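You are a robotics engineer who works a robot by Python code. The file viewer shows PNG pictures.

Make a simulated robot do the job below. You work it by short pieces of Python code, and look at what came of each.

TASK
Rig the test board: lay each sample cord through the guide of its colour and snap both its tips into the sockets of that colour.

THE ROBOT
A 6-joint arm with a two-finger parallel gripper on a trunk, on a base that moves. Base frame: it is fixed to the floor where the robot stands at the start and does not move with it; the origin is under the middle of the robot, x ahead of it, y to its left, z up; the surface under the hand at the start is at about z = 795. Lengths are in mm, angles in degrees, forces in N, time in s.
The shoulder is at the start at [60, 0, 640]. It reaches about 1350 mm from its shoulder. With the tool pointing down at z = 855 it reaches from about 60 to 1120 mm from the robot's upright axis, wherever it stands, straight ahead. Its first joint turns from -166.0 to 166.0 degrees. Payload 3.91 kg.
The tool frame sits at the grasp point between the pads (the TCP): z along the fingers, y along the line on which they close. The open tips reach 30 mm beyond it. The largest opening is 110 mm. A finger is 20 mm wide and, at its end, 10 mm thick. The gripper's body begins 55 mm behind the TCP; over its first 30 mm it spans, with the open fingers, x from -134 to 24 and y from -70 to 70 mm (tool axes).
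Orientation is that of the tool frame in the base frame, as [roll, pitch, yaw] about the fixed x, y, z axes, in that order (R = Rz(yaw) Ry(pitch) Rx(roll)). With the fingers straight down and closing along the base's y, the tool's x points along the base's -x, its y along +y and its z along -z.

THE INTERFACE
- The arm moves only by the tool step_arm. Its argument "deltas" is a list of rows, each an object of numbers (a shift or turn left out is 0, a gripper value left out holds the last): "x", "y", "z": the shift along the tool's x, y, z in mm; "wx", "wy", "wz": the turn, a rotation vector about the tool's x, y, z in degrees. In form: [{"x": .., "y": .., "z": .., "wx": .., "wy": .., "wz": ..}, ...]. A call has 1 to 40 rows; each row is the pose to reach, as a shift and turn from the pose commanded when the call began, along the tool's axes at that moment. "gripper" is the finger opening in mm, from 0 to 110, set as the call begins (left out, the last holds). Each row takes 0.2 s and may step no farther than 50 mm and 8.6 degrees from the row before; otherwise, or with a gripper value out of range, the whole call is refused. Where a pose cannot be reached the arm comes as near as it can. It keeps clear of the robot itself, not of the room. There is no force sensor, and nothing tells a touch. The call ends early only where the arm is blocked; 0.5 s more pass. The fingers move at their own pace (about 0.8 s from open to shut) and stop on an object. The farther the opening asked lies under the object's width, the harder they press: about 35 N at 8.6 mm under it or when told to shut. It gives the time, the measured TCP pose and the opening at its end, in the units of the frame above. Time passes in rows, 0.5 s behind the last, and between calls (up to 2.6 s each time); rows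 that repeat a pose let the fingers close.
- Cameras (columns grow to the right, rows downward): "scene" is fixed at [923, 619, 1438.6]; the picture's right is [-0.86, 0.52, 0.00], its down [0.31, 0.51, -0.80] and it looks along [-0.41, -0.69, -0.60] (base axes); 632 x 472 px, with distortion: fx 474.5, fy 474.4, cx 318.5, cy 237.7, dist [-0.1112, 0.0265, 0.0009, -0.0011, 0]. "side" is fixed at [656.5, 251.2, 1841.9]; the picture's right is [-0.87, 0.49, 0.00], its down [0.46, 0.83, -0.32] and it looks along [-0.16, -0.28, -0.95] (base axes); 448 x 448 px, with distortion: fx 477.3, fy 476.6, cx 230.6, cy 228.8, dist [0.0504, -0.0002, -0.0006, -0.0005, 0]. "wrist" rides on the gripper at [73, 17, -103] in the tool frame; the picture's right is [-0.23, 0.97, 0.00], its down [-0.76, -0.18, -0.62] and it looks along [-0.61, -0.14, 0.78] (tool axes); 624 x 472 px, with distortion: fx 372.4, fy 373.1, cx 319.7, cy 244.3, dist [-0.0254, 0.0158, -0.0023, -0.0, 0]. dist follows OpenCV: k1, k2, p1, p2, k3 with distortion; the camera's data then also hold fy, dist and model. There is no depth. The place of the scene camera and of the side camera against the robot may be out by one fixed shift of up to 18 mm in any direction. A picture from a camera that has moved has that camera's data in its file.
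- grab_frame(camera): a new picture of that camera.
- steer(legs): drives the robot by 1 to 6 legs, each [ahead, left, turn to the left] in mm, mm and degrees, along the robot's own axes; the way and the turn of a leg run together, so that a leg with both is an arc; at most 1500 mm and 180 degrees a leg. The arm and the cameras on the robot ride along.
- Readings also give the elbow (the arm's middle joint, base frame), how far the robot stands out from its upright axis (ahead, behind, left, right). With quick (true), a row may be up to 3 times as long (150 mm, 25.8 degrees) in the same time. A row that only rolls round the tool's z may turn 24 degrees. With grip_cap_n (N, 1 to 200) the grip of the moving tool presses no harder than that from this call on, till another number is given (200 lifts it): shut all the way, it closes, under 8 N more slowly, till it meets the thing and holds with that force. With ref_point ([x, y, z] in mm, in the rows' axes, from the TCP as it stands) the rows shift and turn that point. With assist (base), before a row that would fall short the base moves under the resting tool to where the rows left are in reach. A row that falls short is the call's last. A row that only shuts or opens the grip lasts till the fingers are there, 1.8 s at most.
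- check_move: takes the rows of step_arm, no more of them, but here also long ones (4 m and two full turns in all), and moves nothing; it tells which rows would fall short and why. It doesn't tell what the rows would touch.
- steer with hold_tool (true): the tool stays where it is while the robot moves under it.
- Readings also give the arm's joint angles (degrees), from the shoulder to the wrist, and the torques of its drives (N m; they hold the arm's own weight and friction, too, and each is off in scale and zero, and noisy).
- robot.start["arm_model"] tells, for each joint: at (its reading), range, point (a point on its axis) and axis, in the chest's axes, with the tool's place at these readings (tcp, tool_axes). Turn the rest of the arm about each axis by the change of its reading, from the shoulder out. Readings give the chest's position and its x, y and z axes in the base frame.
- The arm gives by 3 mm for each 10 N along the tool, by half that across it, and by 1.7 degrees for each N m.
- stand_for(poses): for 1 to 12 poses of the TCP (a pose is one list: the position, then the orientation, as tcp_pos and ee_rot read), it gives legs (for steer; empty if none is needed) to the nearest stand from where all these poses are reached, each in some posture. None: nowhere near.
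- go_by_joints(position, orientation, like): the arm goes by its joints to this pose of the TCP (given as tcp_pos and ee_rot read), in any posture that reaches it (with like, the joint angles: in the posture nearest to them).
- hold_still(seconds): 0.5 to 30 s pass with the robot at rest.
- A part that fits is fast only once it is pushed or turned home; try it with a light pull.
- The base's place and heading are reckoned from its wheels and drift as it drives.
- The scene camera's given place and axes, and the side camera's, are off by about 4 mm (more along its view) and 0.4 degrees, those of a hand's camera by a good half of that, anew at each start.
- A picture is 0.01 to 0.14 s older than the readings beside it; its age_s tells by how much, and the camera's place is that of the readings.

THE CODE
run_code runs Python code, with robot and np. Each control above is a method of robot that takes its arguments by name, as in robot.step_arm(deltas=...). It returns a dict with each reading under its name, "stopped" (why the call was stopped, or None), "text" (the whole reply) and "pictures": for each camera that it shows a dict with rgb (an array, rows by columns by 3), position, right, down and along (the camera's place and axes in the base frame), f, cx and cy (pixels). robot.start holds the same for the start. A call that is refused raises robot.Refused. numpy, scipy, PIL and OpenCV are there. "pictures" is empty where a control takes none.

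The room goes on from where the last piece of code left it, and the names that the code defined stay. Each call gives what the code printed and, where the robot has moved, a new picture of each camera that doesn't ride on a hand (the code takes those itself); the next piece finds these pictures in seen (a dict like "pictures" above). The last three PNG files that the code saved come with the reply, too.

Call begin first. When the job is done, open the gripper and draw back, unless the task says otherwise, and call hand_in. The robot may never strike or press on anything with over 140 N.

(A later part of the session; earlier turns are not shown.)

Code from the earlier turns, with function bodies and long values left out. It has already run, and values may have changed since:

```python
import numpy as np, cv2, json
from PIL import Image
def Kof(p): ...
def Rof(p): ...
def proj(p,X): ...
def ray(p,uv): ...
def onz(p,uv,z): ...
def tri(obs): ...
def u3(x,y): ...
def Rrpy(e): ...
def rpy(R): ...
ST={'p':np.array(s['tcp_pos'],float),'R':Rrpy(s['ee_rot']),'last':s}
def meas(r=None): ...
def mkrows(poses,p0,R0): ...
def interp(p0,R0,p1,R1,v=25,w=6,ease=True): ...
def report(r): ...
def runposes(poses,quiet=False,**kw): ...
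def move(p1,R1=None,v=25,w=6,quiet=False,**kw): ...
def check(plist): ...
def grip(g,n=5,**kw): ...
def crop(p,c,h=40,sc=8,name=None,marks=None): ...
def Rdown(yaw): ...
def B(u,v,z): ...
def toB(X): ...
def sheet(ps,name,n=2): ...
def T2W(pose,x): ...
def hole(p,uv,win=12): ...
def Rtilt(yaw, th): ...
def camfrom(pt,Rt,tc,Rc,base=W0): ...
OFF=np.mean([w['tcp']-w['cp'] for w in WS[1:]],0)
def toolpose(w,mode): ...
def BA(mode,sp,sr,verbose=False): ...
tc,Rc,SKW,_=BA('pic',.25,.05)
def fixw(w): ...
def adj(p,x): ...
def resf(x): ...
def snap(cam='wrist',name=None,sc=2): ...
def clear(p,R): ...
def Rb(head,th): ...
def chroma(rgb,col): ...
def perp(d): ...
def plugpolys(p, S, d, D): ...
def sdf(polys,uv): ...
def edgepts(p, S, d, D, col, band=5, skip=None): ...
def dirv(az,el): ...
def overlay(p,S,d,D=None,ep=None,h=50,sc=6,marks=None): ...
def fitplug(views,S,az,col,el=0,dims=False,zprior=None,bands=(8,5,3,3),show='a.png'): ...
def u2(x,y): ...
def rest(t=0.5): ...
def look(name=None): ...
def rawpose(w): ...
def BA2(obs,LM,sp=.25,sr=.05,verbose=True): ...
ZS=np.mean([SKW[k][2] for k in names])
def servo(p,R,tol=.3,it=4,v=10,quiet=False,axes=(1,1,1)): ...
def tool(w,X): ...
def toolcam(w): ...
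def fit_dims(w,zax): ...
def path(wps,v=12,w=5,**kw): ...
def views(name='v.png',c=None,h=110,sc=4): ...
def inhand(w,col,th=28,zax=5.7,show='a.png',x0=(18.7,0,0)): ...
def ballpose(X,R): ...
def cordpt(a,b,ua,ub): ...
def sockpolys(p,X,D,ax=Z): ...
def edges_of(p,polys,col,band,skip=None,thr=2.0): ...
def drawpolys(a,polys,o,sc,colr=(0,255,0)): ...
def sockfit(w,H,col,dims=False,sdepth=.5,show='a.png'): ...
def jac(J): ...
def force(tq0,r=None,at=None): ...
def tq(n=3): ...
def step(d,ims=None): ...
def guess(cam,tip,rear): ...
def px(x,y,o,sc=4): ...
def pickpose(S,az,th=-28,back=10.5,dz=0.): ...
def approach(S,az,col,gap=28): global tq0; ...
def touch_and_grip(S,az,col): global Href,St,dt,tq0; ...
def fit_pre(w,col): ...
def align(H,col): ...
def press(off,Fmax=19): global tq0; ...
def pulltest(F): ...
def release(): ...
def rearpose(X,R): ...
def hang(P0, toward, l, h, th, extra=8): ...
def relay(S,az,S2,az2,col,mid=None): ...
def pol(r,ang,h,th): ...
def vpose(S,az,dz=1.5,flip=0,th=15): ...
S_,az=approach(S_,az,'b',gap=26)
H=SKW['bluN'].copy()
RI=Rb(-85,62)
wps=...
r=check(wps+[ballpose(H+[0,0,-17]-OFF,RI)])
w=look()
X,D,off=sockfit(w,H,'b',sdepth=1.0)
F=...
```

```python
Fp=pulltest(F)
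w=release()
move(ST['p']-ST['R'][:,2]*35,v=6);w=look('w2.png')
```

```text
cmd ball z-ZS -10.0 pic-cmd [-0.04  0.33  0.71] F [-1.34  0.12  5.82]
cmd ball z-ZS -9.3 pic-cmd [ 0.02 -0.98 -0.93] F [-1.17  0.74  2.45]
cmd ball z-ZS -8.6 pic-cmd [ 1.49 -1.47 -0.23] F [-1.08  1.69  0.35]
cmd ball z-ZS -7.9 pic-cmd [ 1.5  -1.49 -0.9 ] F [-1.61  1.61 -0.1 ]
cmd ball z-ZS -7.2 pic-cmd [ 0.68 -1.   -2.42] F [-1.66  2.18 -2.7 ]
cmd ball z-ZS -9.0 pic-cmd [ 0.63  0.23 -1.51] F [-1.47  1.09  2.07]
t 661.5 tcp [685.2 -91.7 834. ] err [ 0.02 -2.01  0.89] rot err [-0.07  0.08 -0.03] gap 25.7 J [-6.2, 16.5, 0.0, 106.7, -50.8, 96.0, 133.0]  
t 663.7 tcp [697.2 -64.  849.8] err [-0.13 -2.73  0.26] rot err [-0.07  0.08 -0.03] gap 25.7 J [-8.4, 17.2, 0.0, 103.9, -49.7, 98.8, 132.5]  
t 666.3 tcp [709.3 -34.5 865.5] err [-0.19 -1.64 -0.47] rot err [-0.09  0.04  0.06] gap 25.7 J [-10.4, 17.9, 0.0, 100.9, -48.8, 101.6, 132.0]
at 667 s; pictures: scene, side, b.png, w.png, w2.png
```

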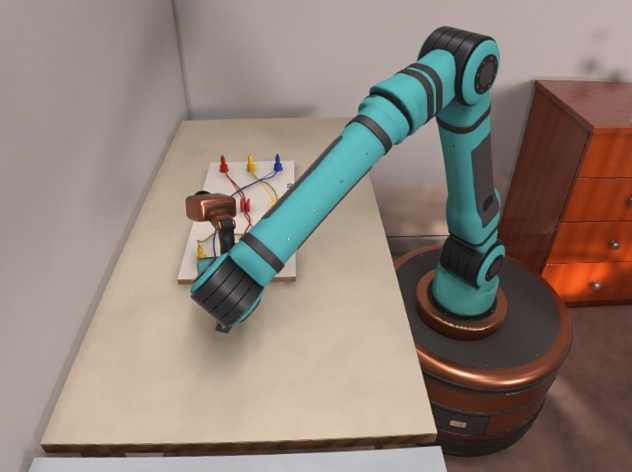

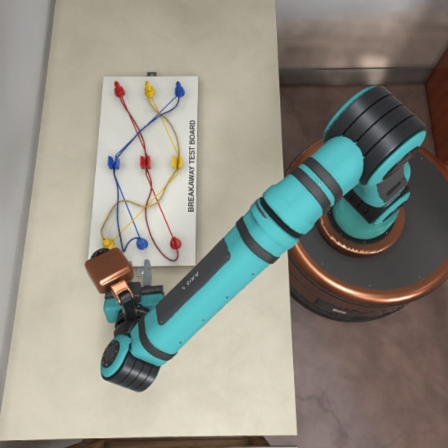

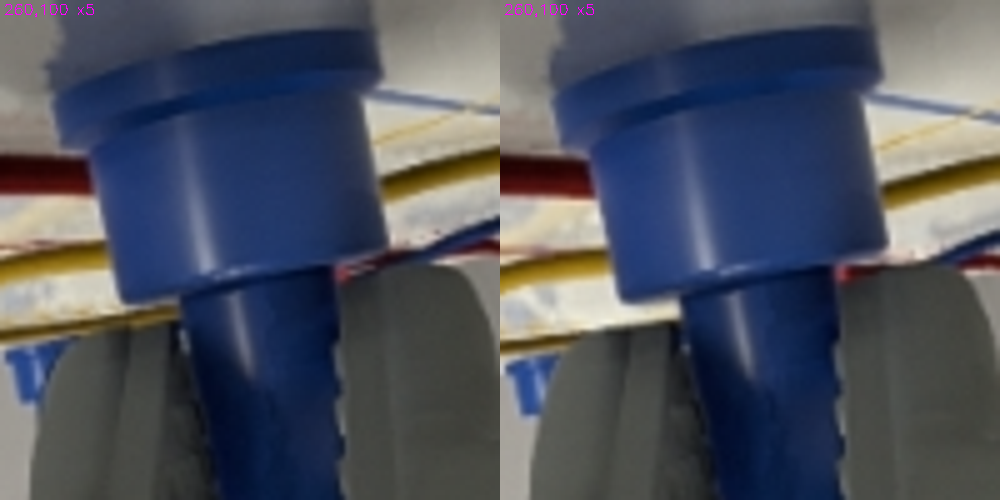

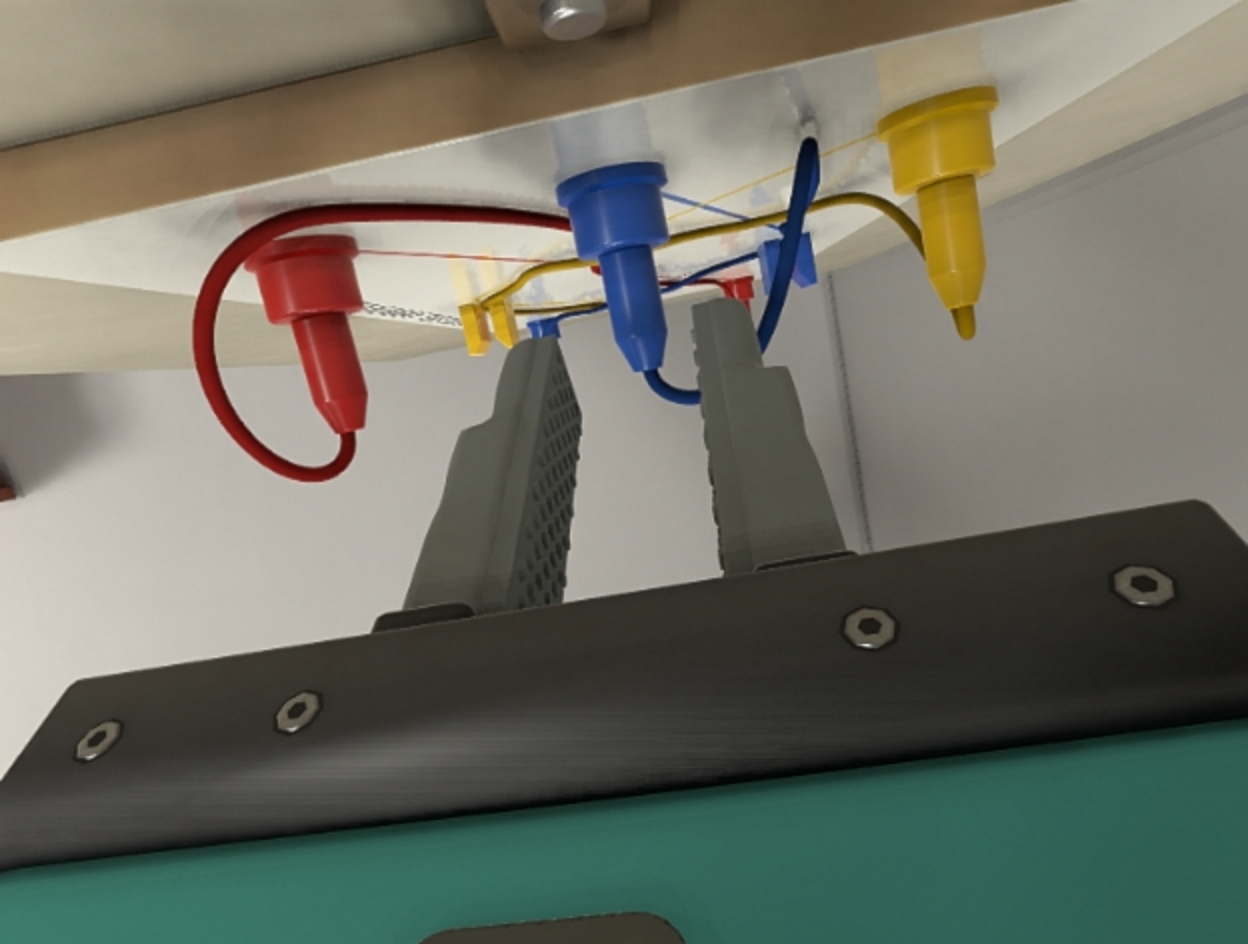

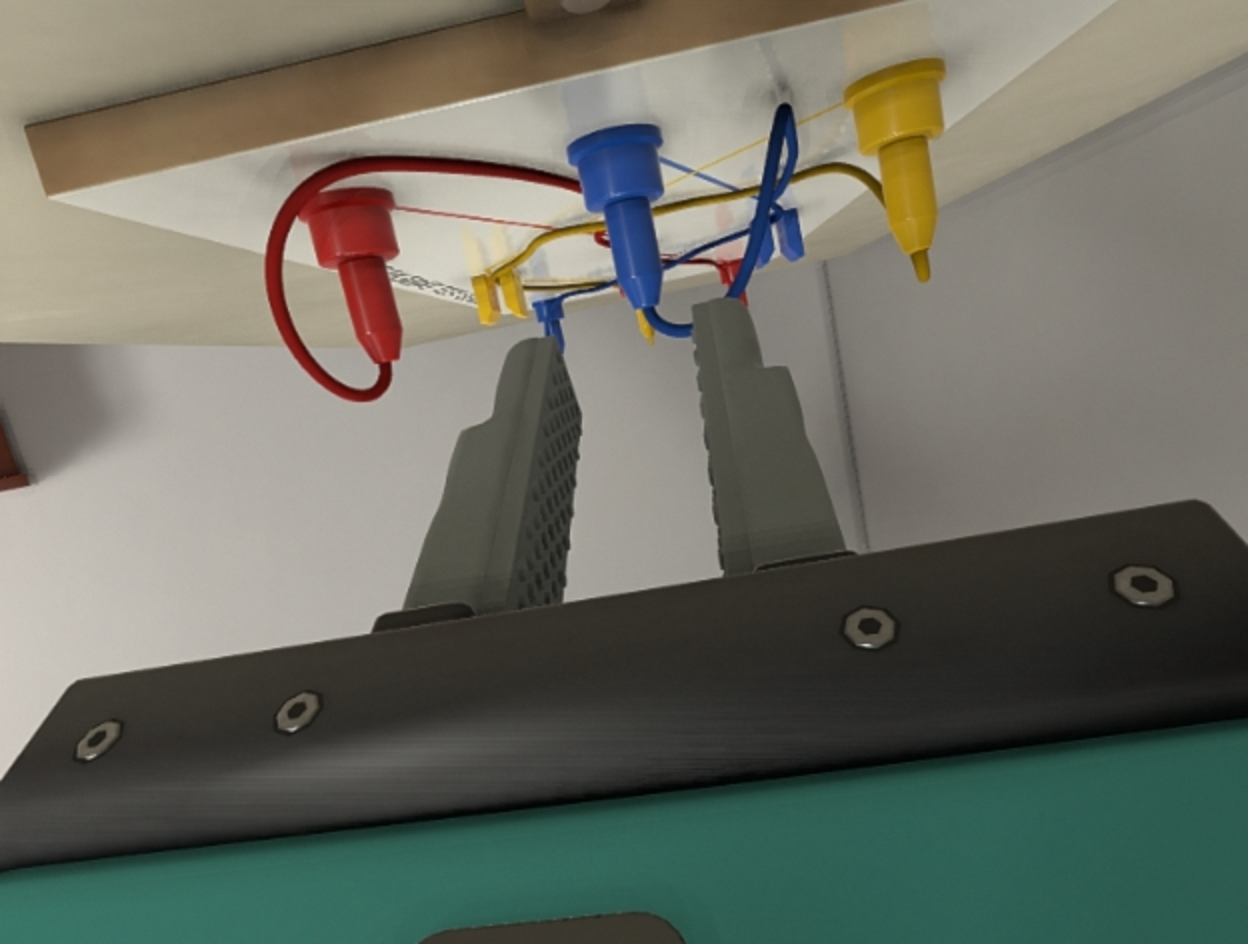

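```python
path([(ST['p']+[0,0,90],ST['R']),(B(0,150,960),Rb(-90,10))],v=20,w=6)
grip(110,n=5,quiet=True)
ims=[];GV=[]
for g_ in (-75,0,75):
    move(B(g_-17,5,905),Rb(-90,10),v=15,quiet=True);w=look();GV.append(w)
    mk=proj(w,[B(g_,15,797),B(g_,-15,797)])
    ims.append(np.rot90(crop(w,proj(w,B(g_,0,805))[0],55,5),2))
sheet(ims,'a.png',3)
move(B(-90,0,925),Rb(-10,0),v=15,w=6,quiet=True);w=look('w.png')
```

```text
t 671.0 tcp [ 652.1 -160.   960.2] err [ 0.85 -3.    0.2 ] rot err [ 0.18 -0.09  0.06] gap 25.7 J [12.0, 2.5, 0.0, 99.1, -9.5, 81.1, 107.9]
at 687 s; pictures: scene, side, a.png, w.png
```

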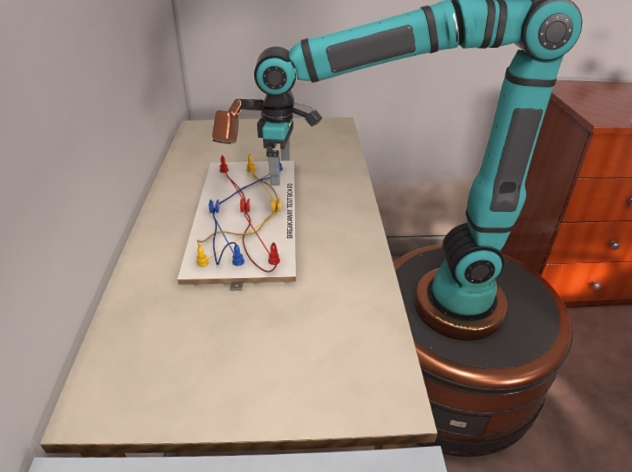

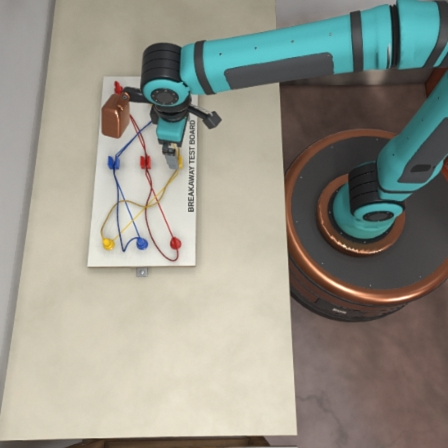

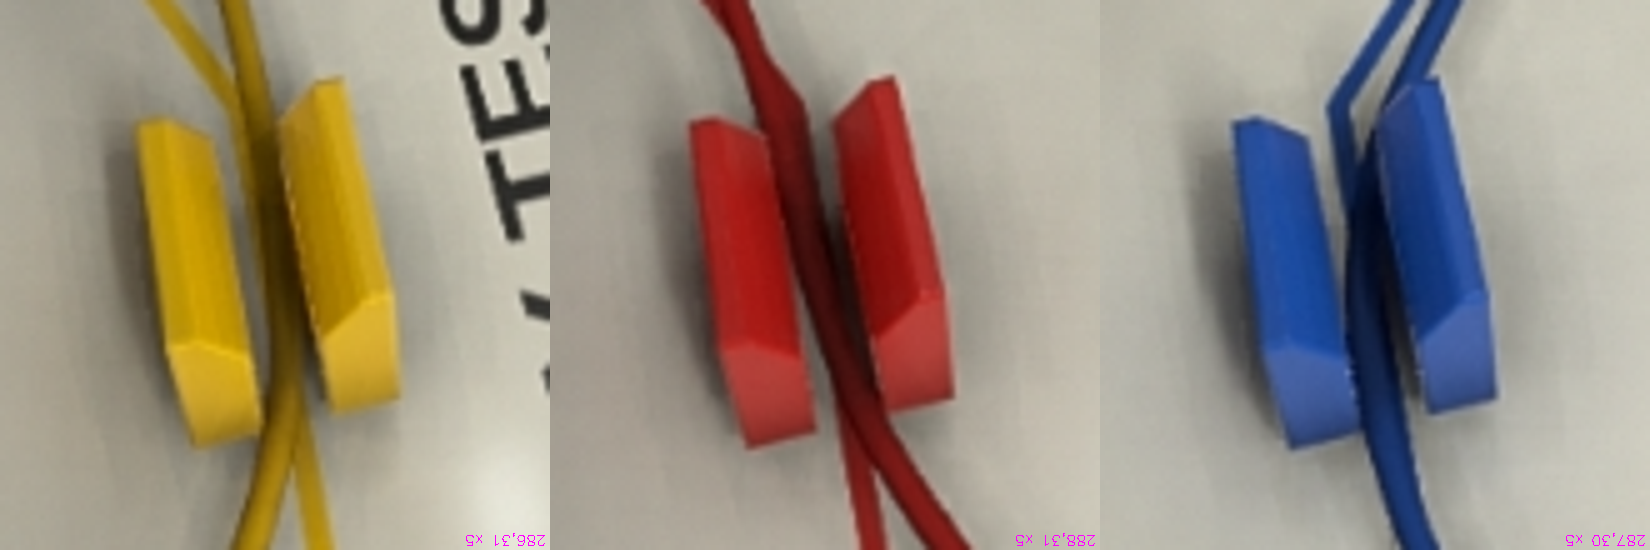

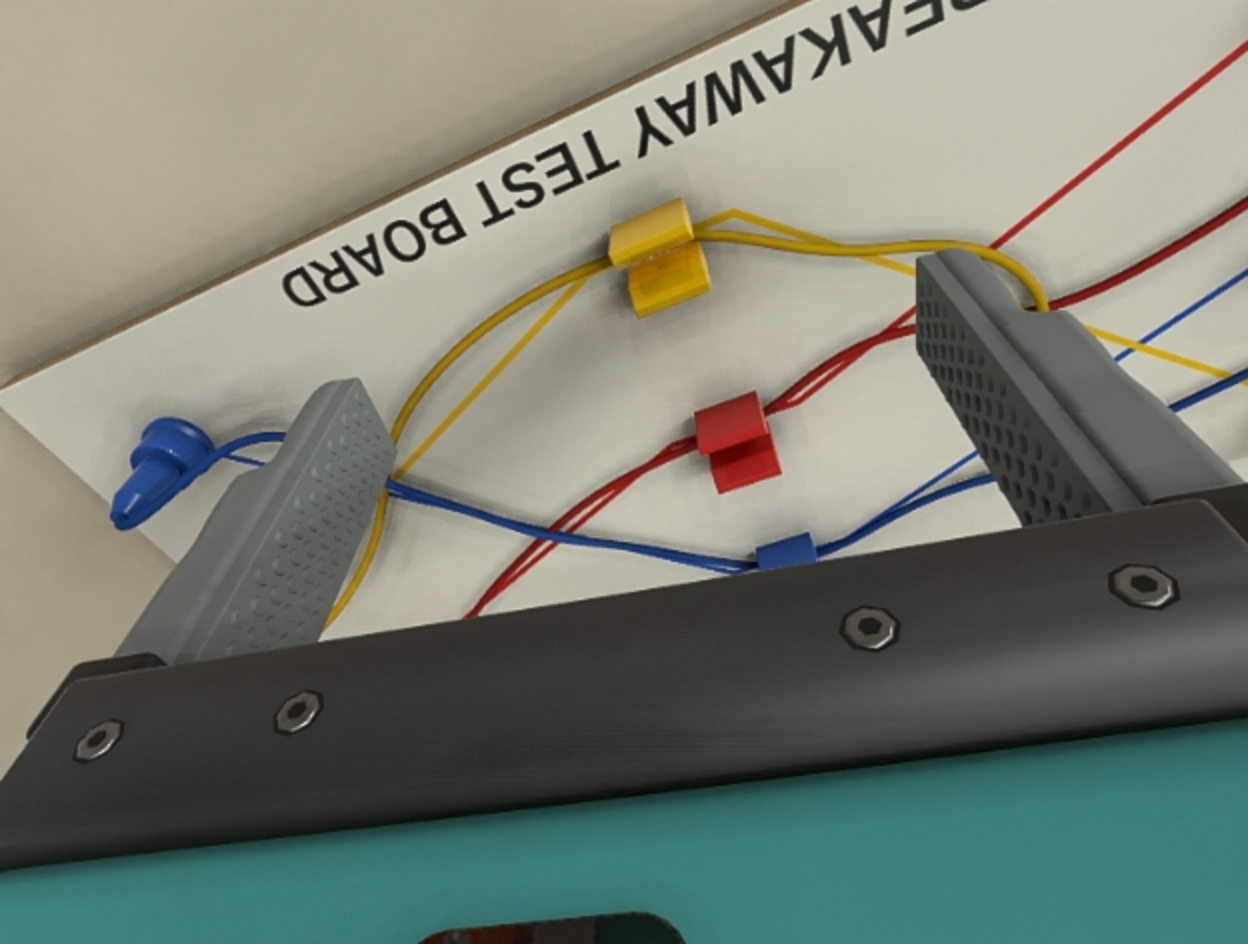

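```python
q=(B(17,-290,878),Rb(90,55));print(clear(*q))
path([(B(-60,-100,990),Rb(40,0)),(B(17,-300,970),Rb(90,30)),q],v=20,w=6)
w=look();Image.fromarray(np.rot90(w['rgb'][:300],2)).resize((1248,600),Image.BICUBIC).save('w.png')
path([(B(0,-320,1000),Rb(80,30)),(B(-180,-300,1120),Rb(30,0))],v=20,w=6)
rest(5)
a,b=views(c=B(0,10,800),h=105,sc=4)
```

```text
{'lamp': ([17.0, -316.0, 945.0], 'umax', 34), 'cam': ([7.0, -439.0, 862.0], 'umax', 9), 'body': ([87.0, -349.0, 890.0], 'umax', 87)}
t 693.0 tcp [ 458.5 -555.1  878.7] err [-0.06 -2.17  0.7 ] rot err [ 0.09 -0.05  0.06] gap 109.8 J [65.7, 20.3, 0.0, 93.6, 41.7, 102.8, -132.2]  
t 698.4 tcp [ 279.8 -470.1 1119.5] err [-0.37 -1.33 -0.5 ] rot err [0.1  0.   0.16] gap 109.8 J [65.2, -6.9, 0.0, 92.0, 0.2, 94.9, -67.2]
at 703 s; pictures: scene, side, w.png, v.png
```

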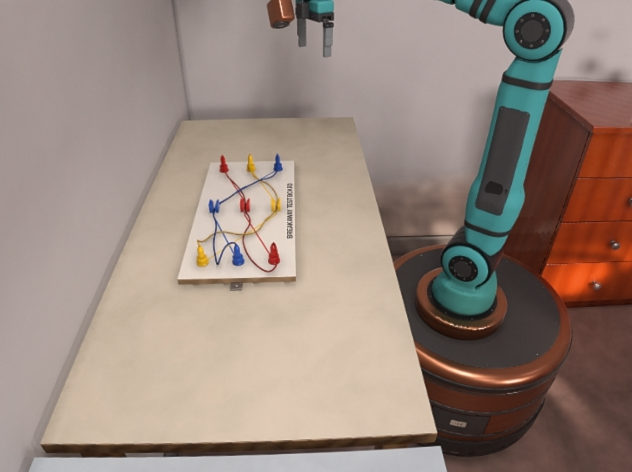

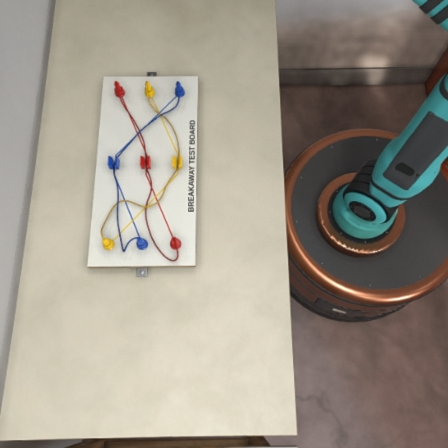

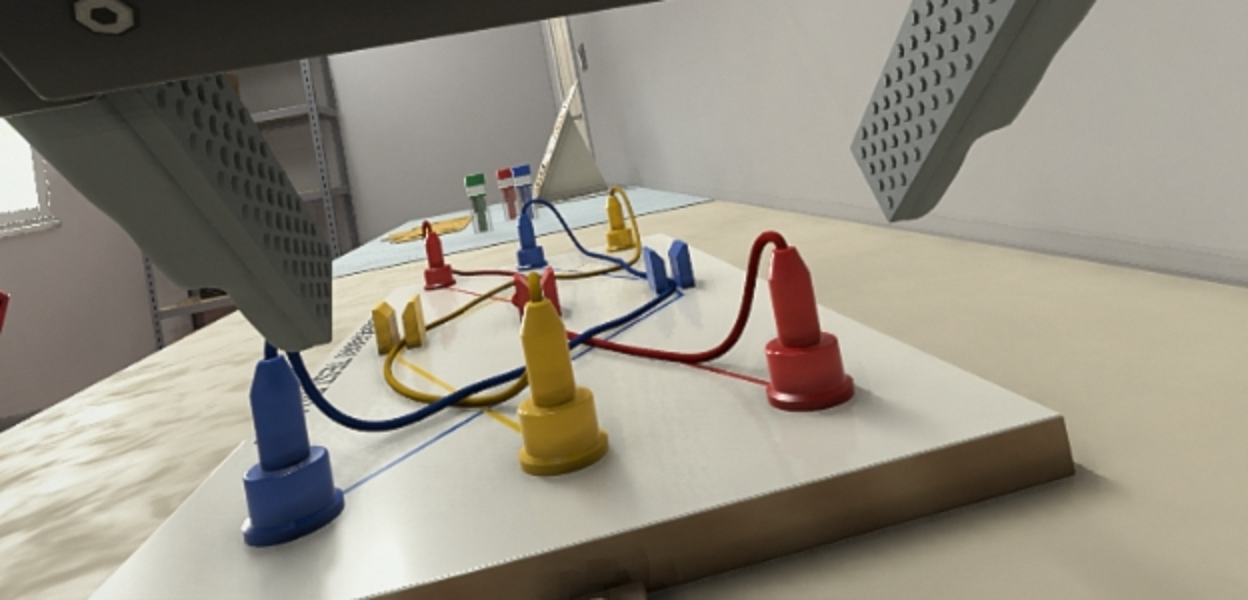

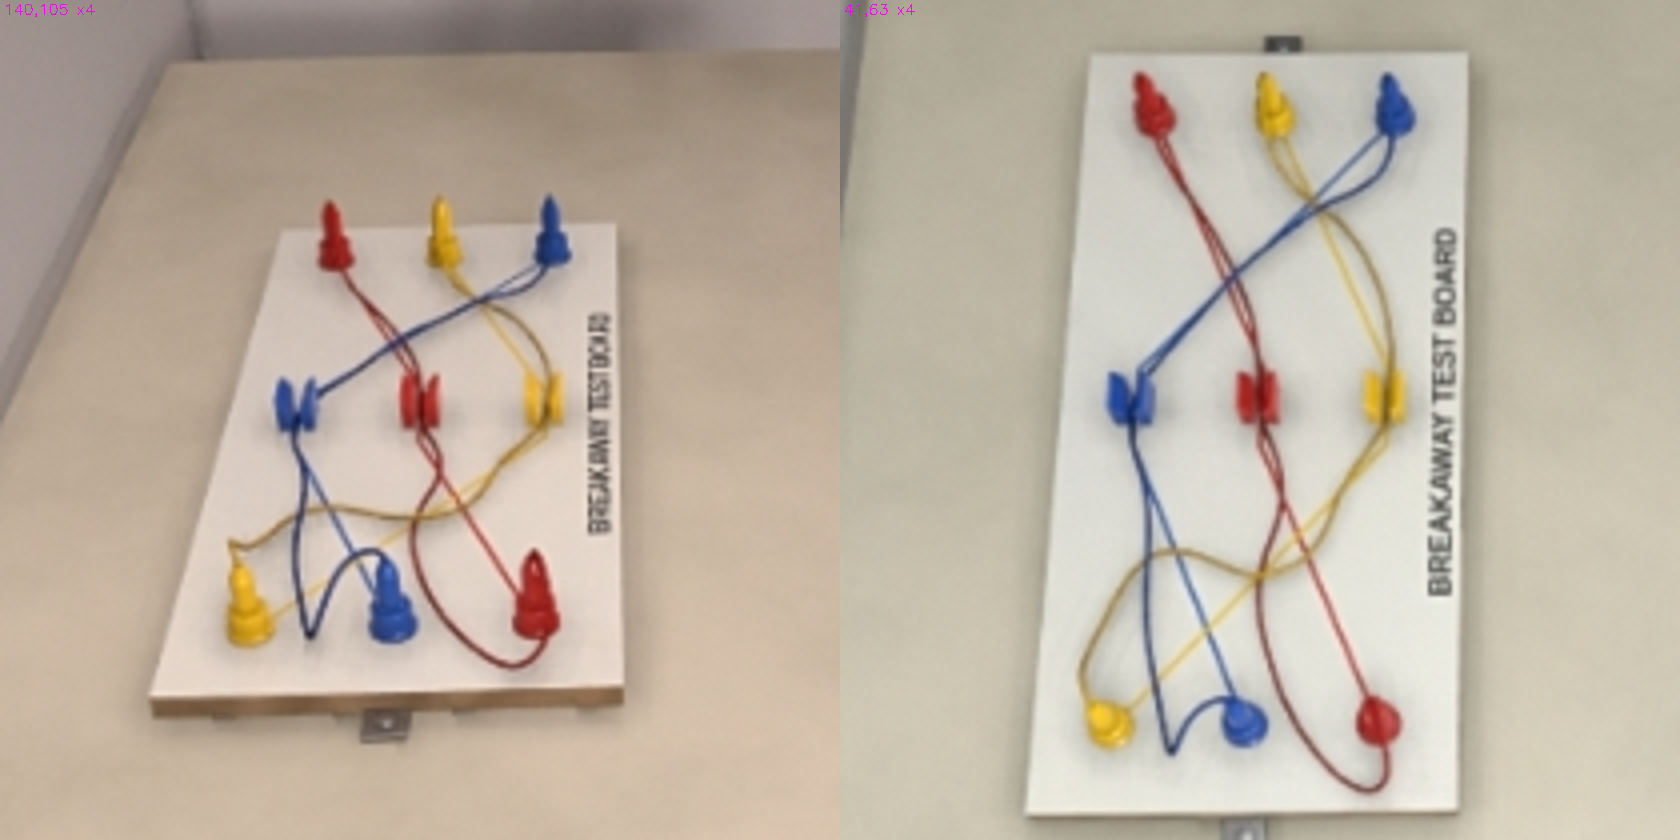

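Request:
hand_in()

```text
Handed in.
```

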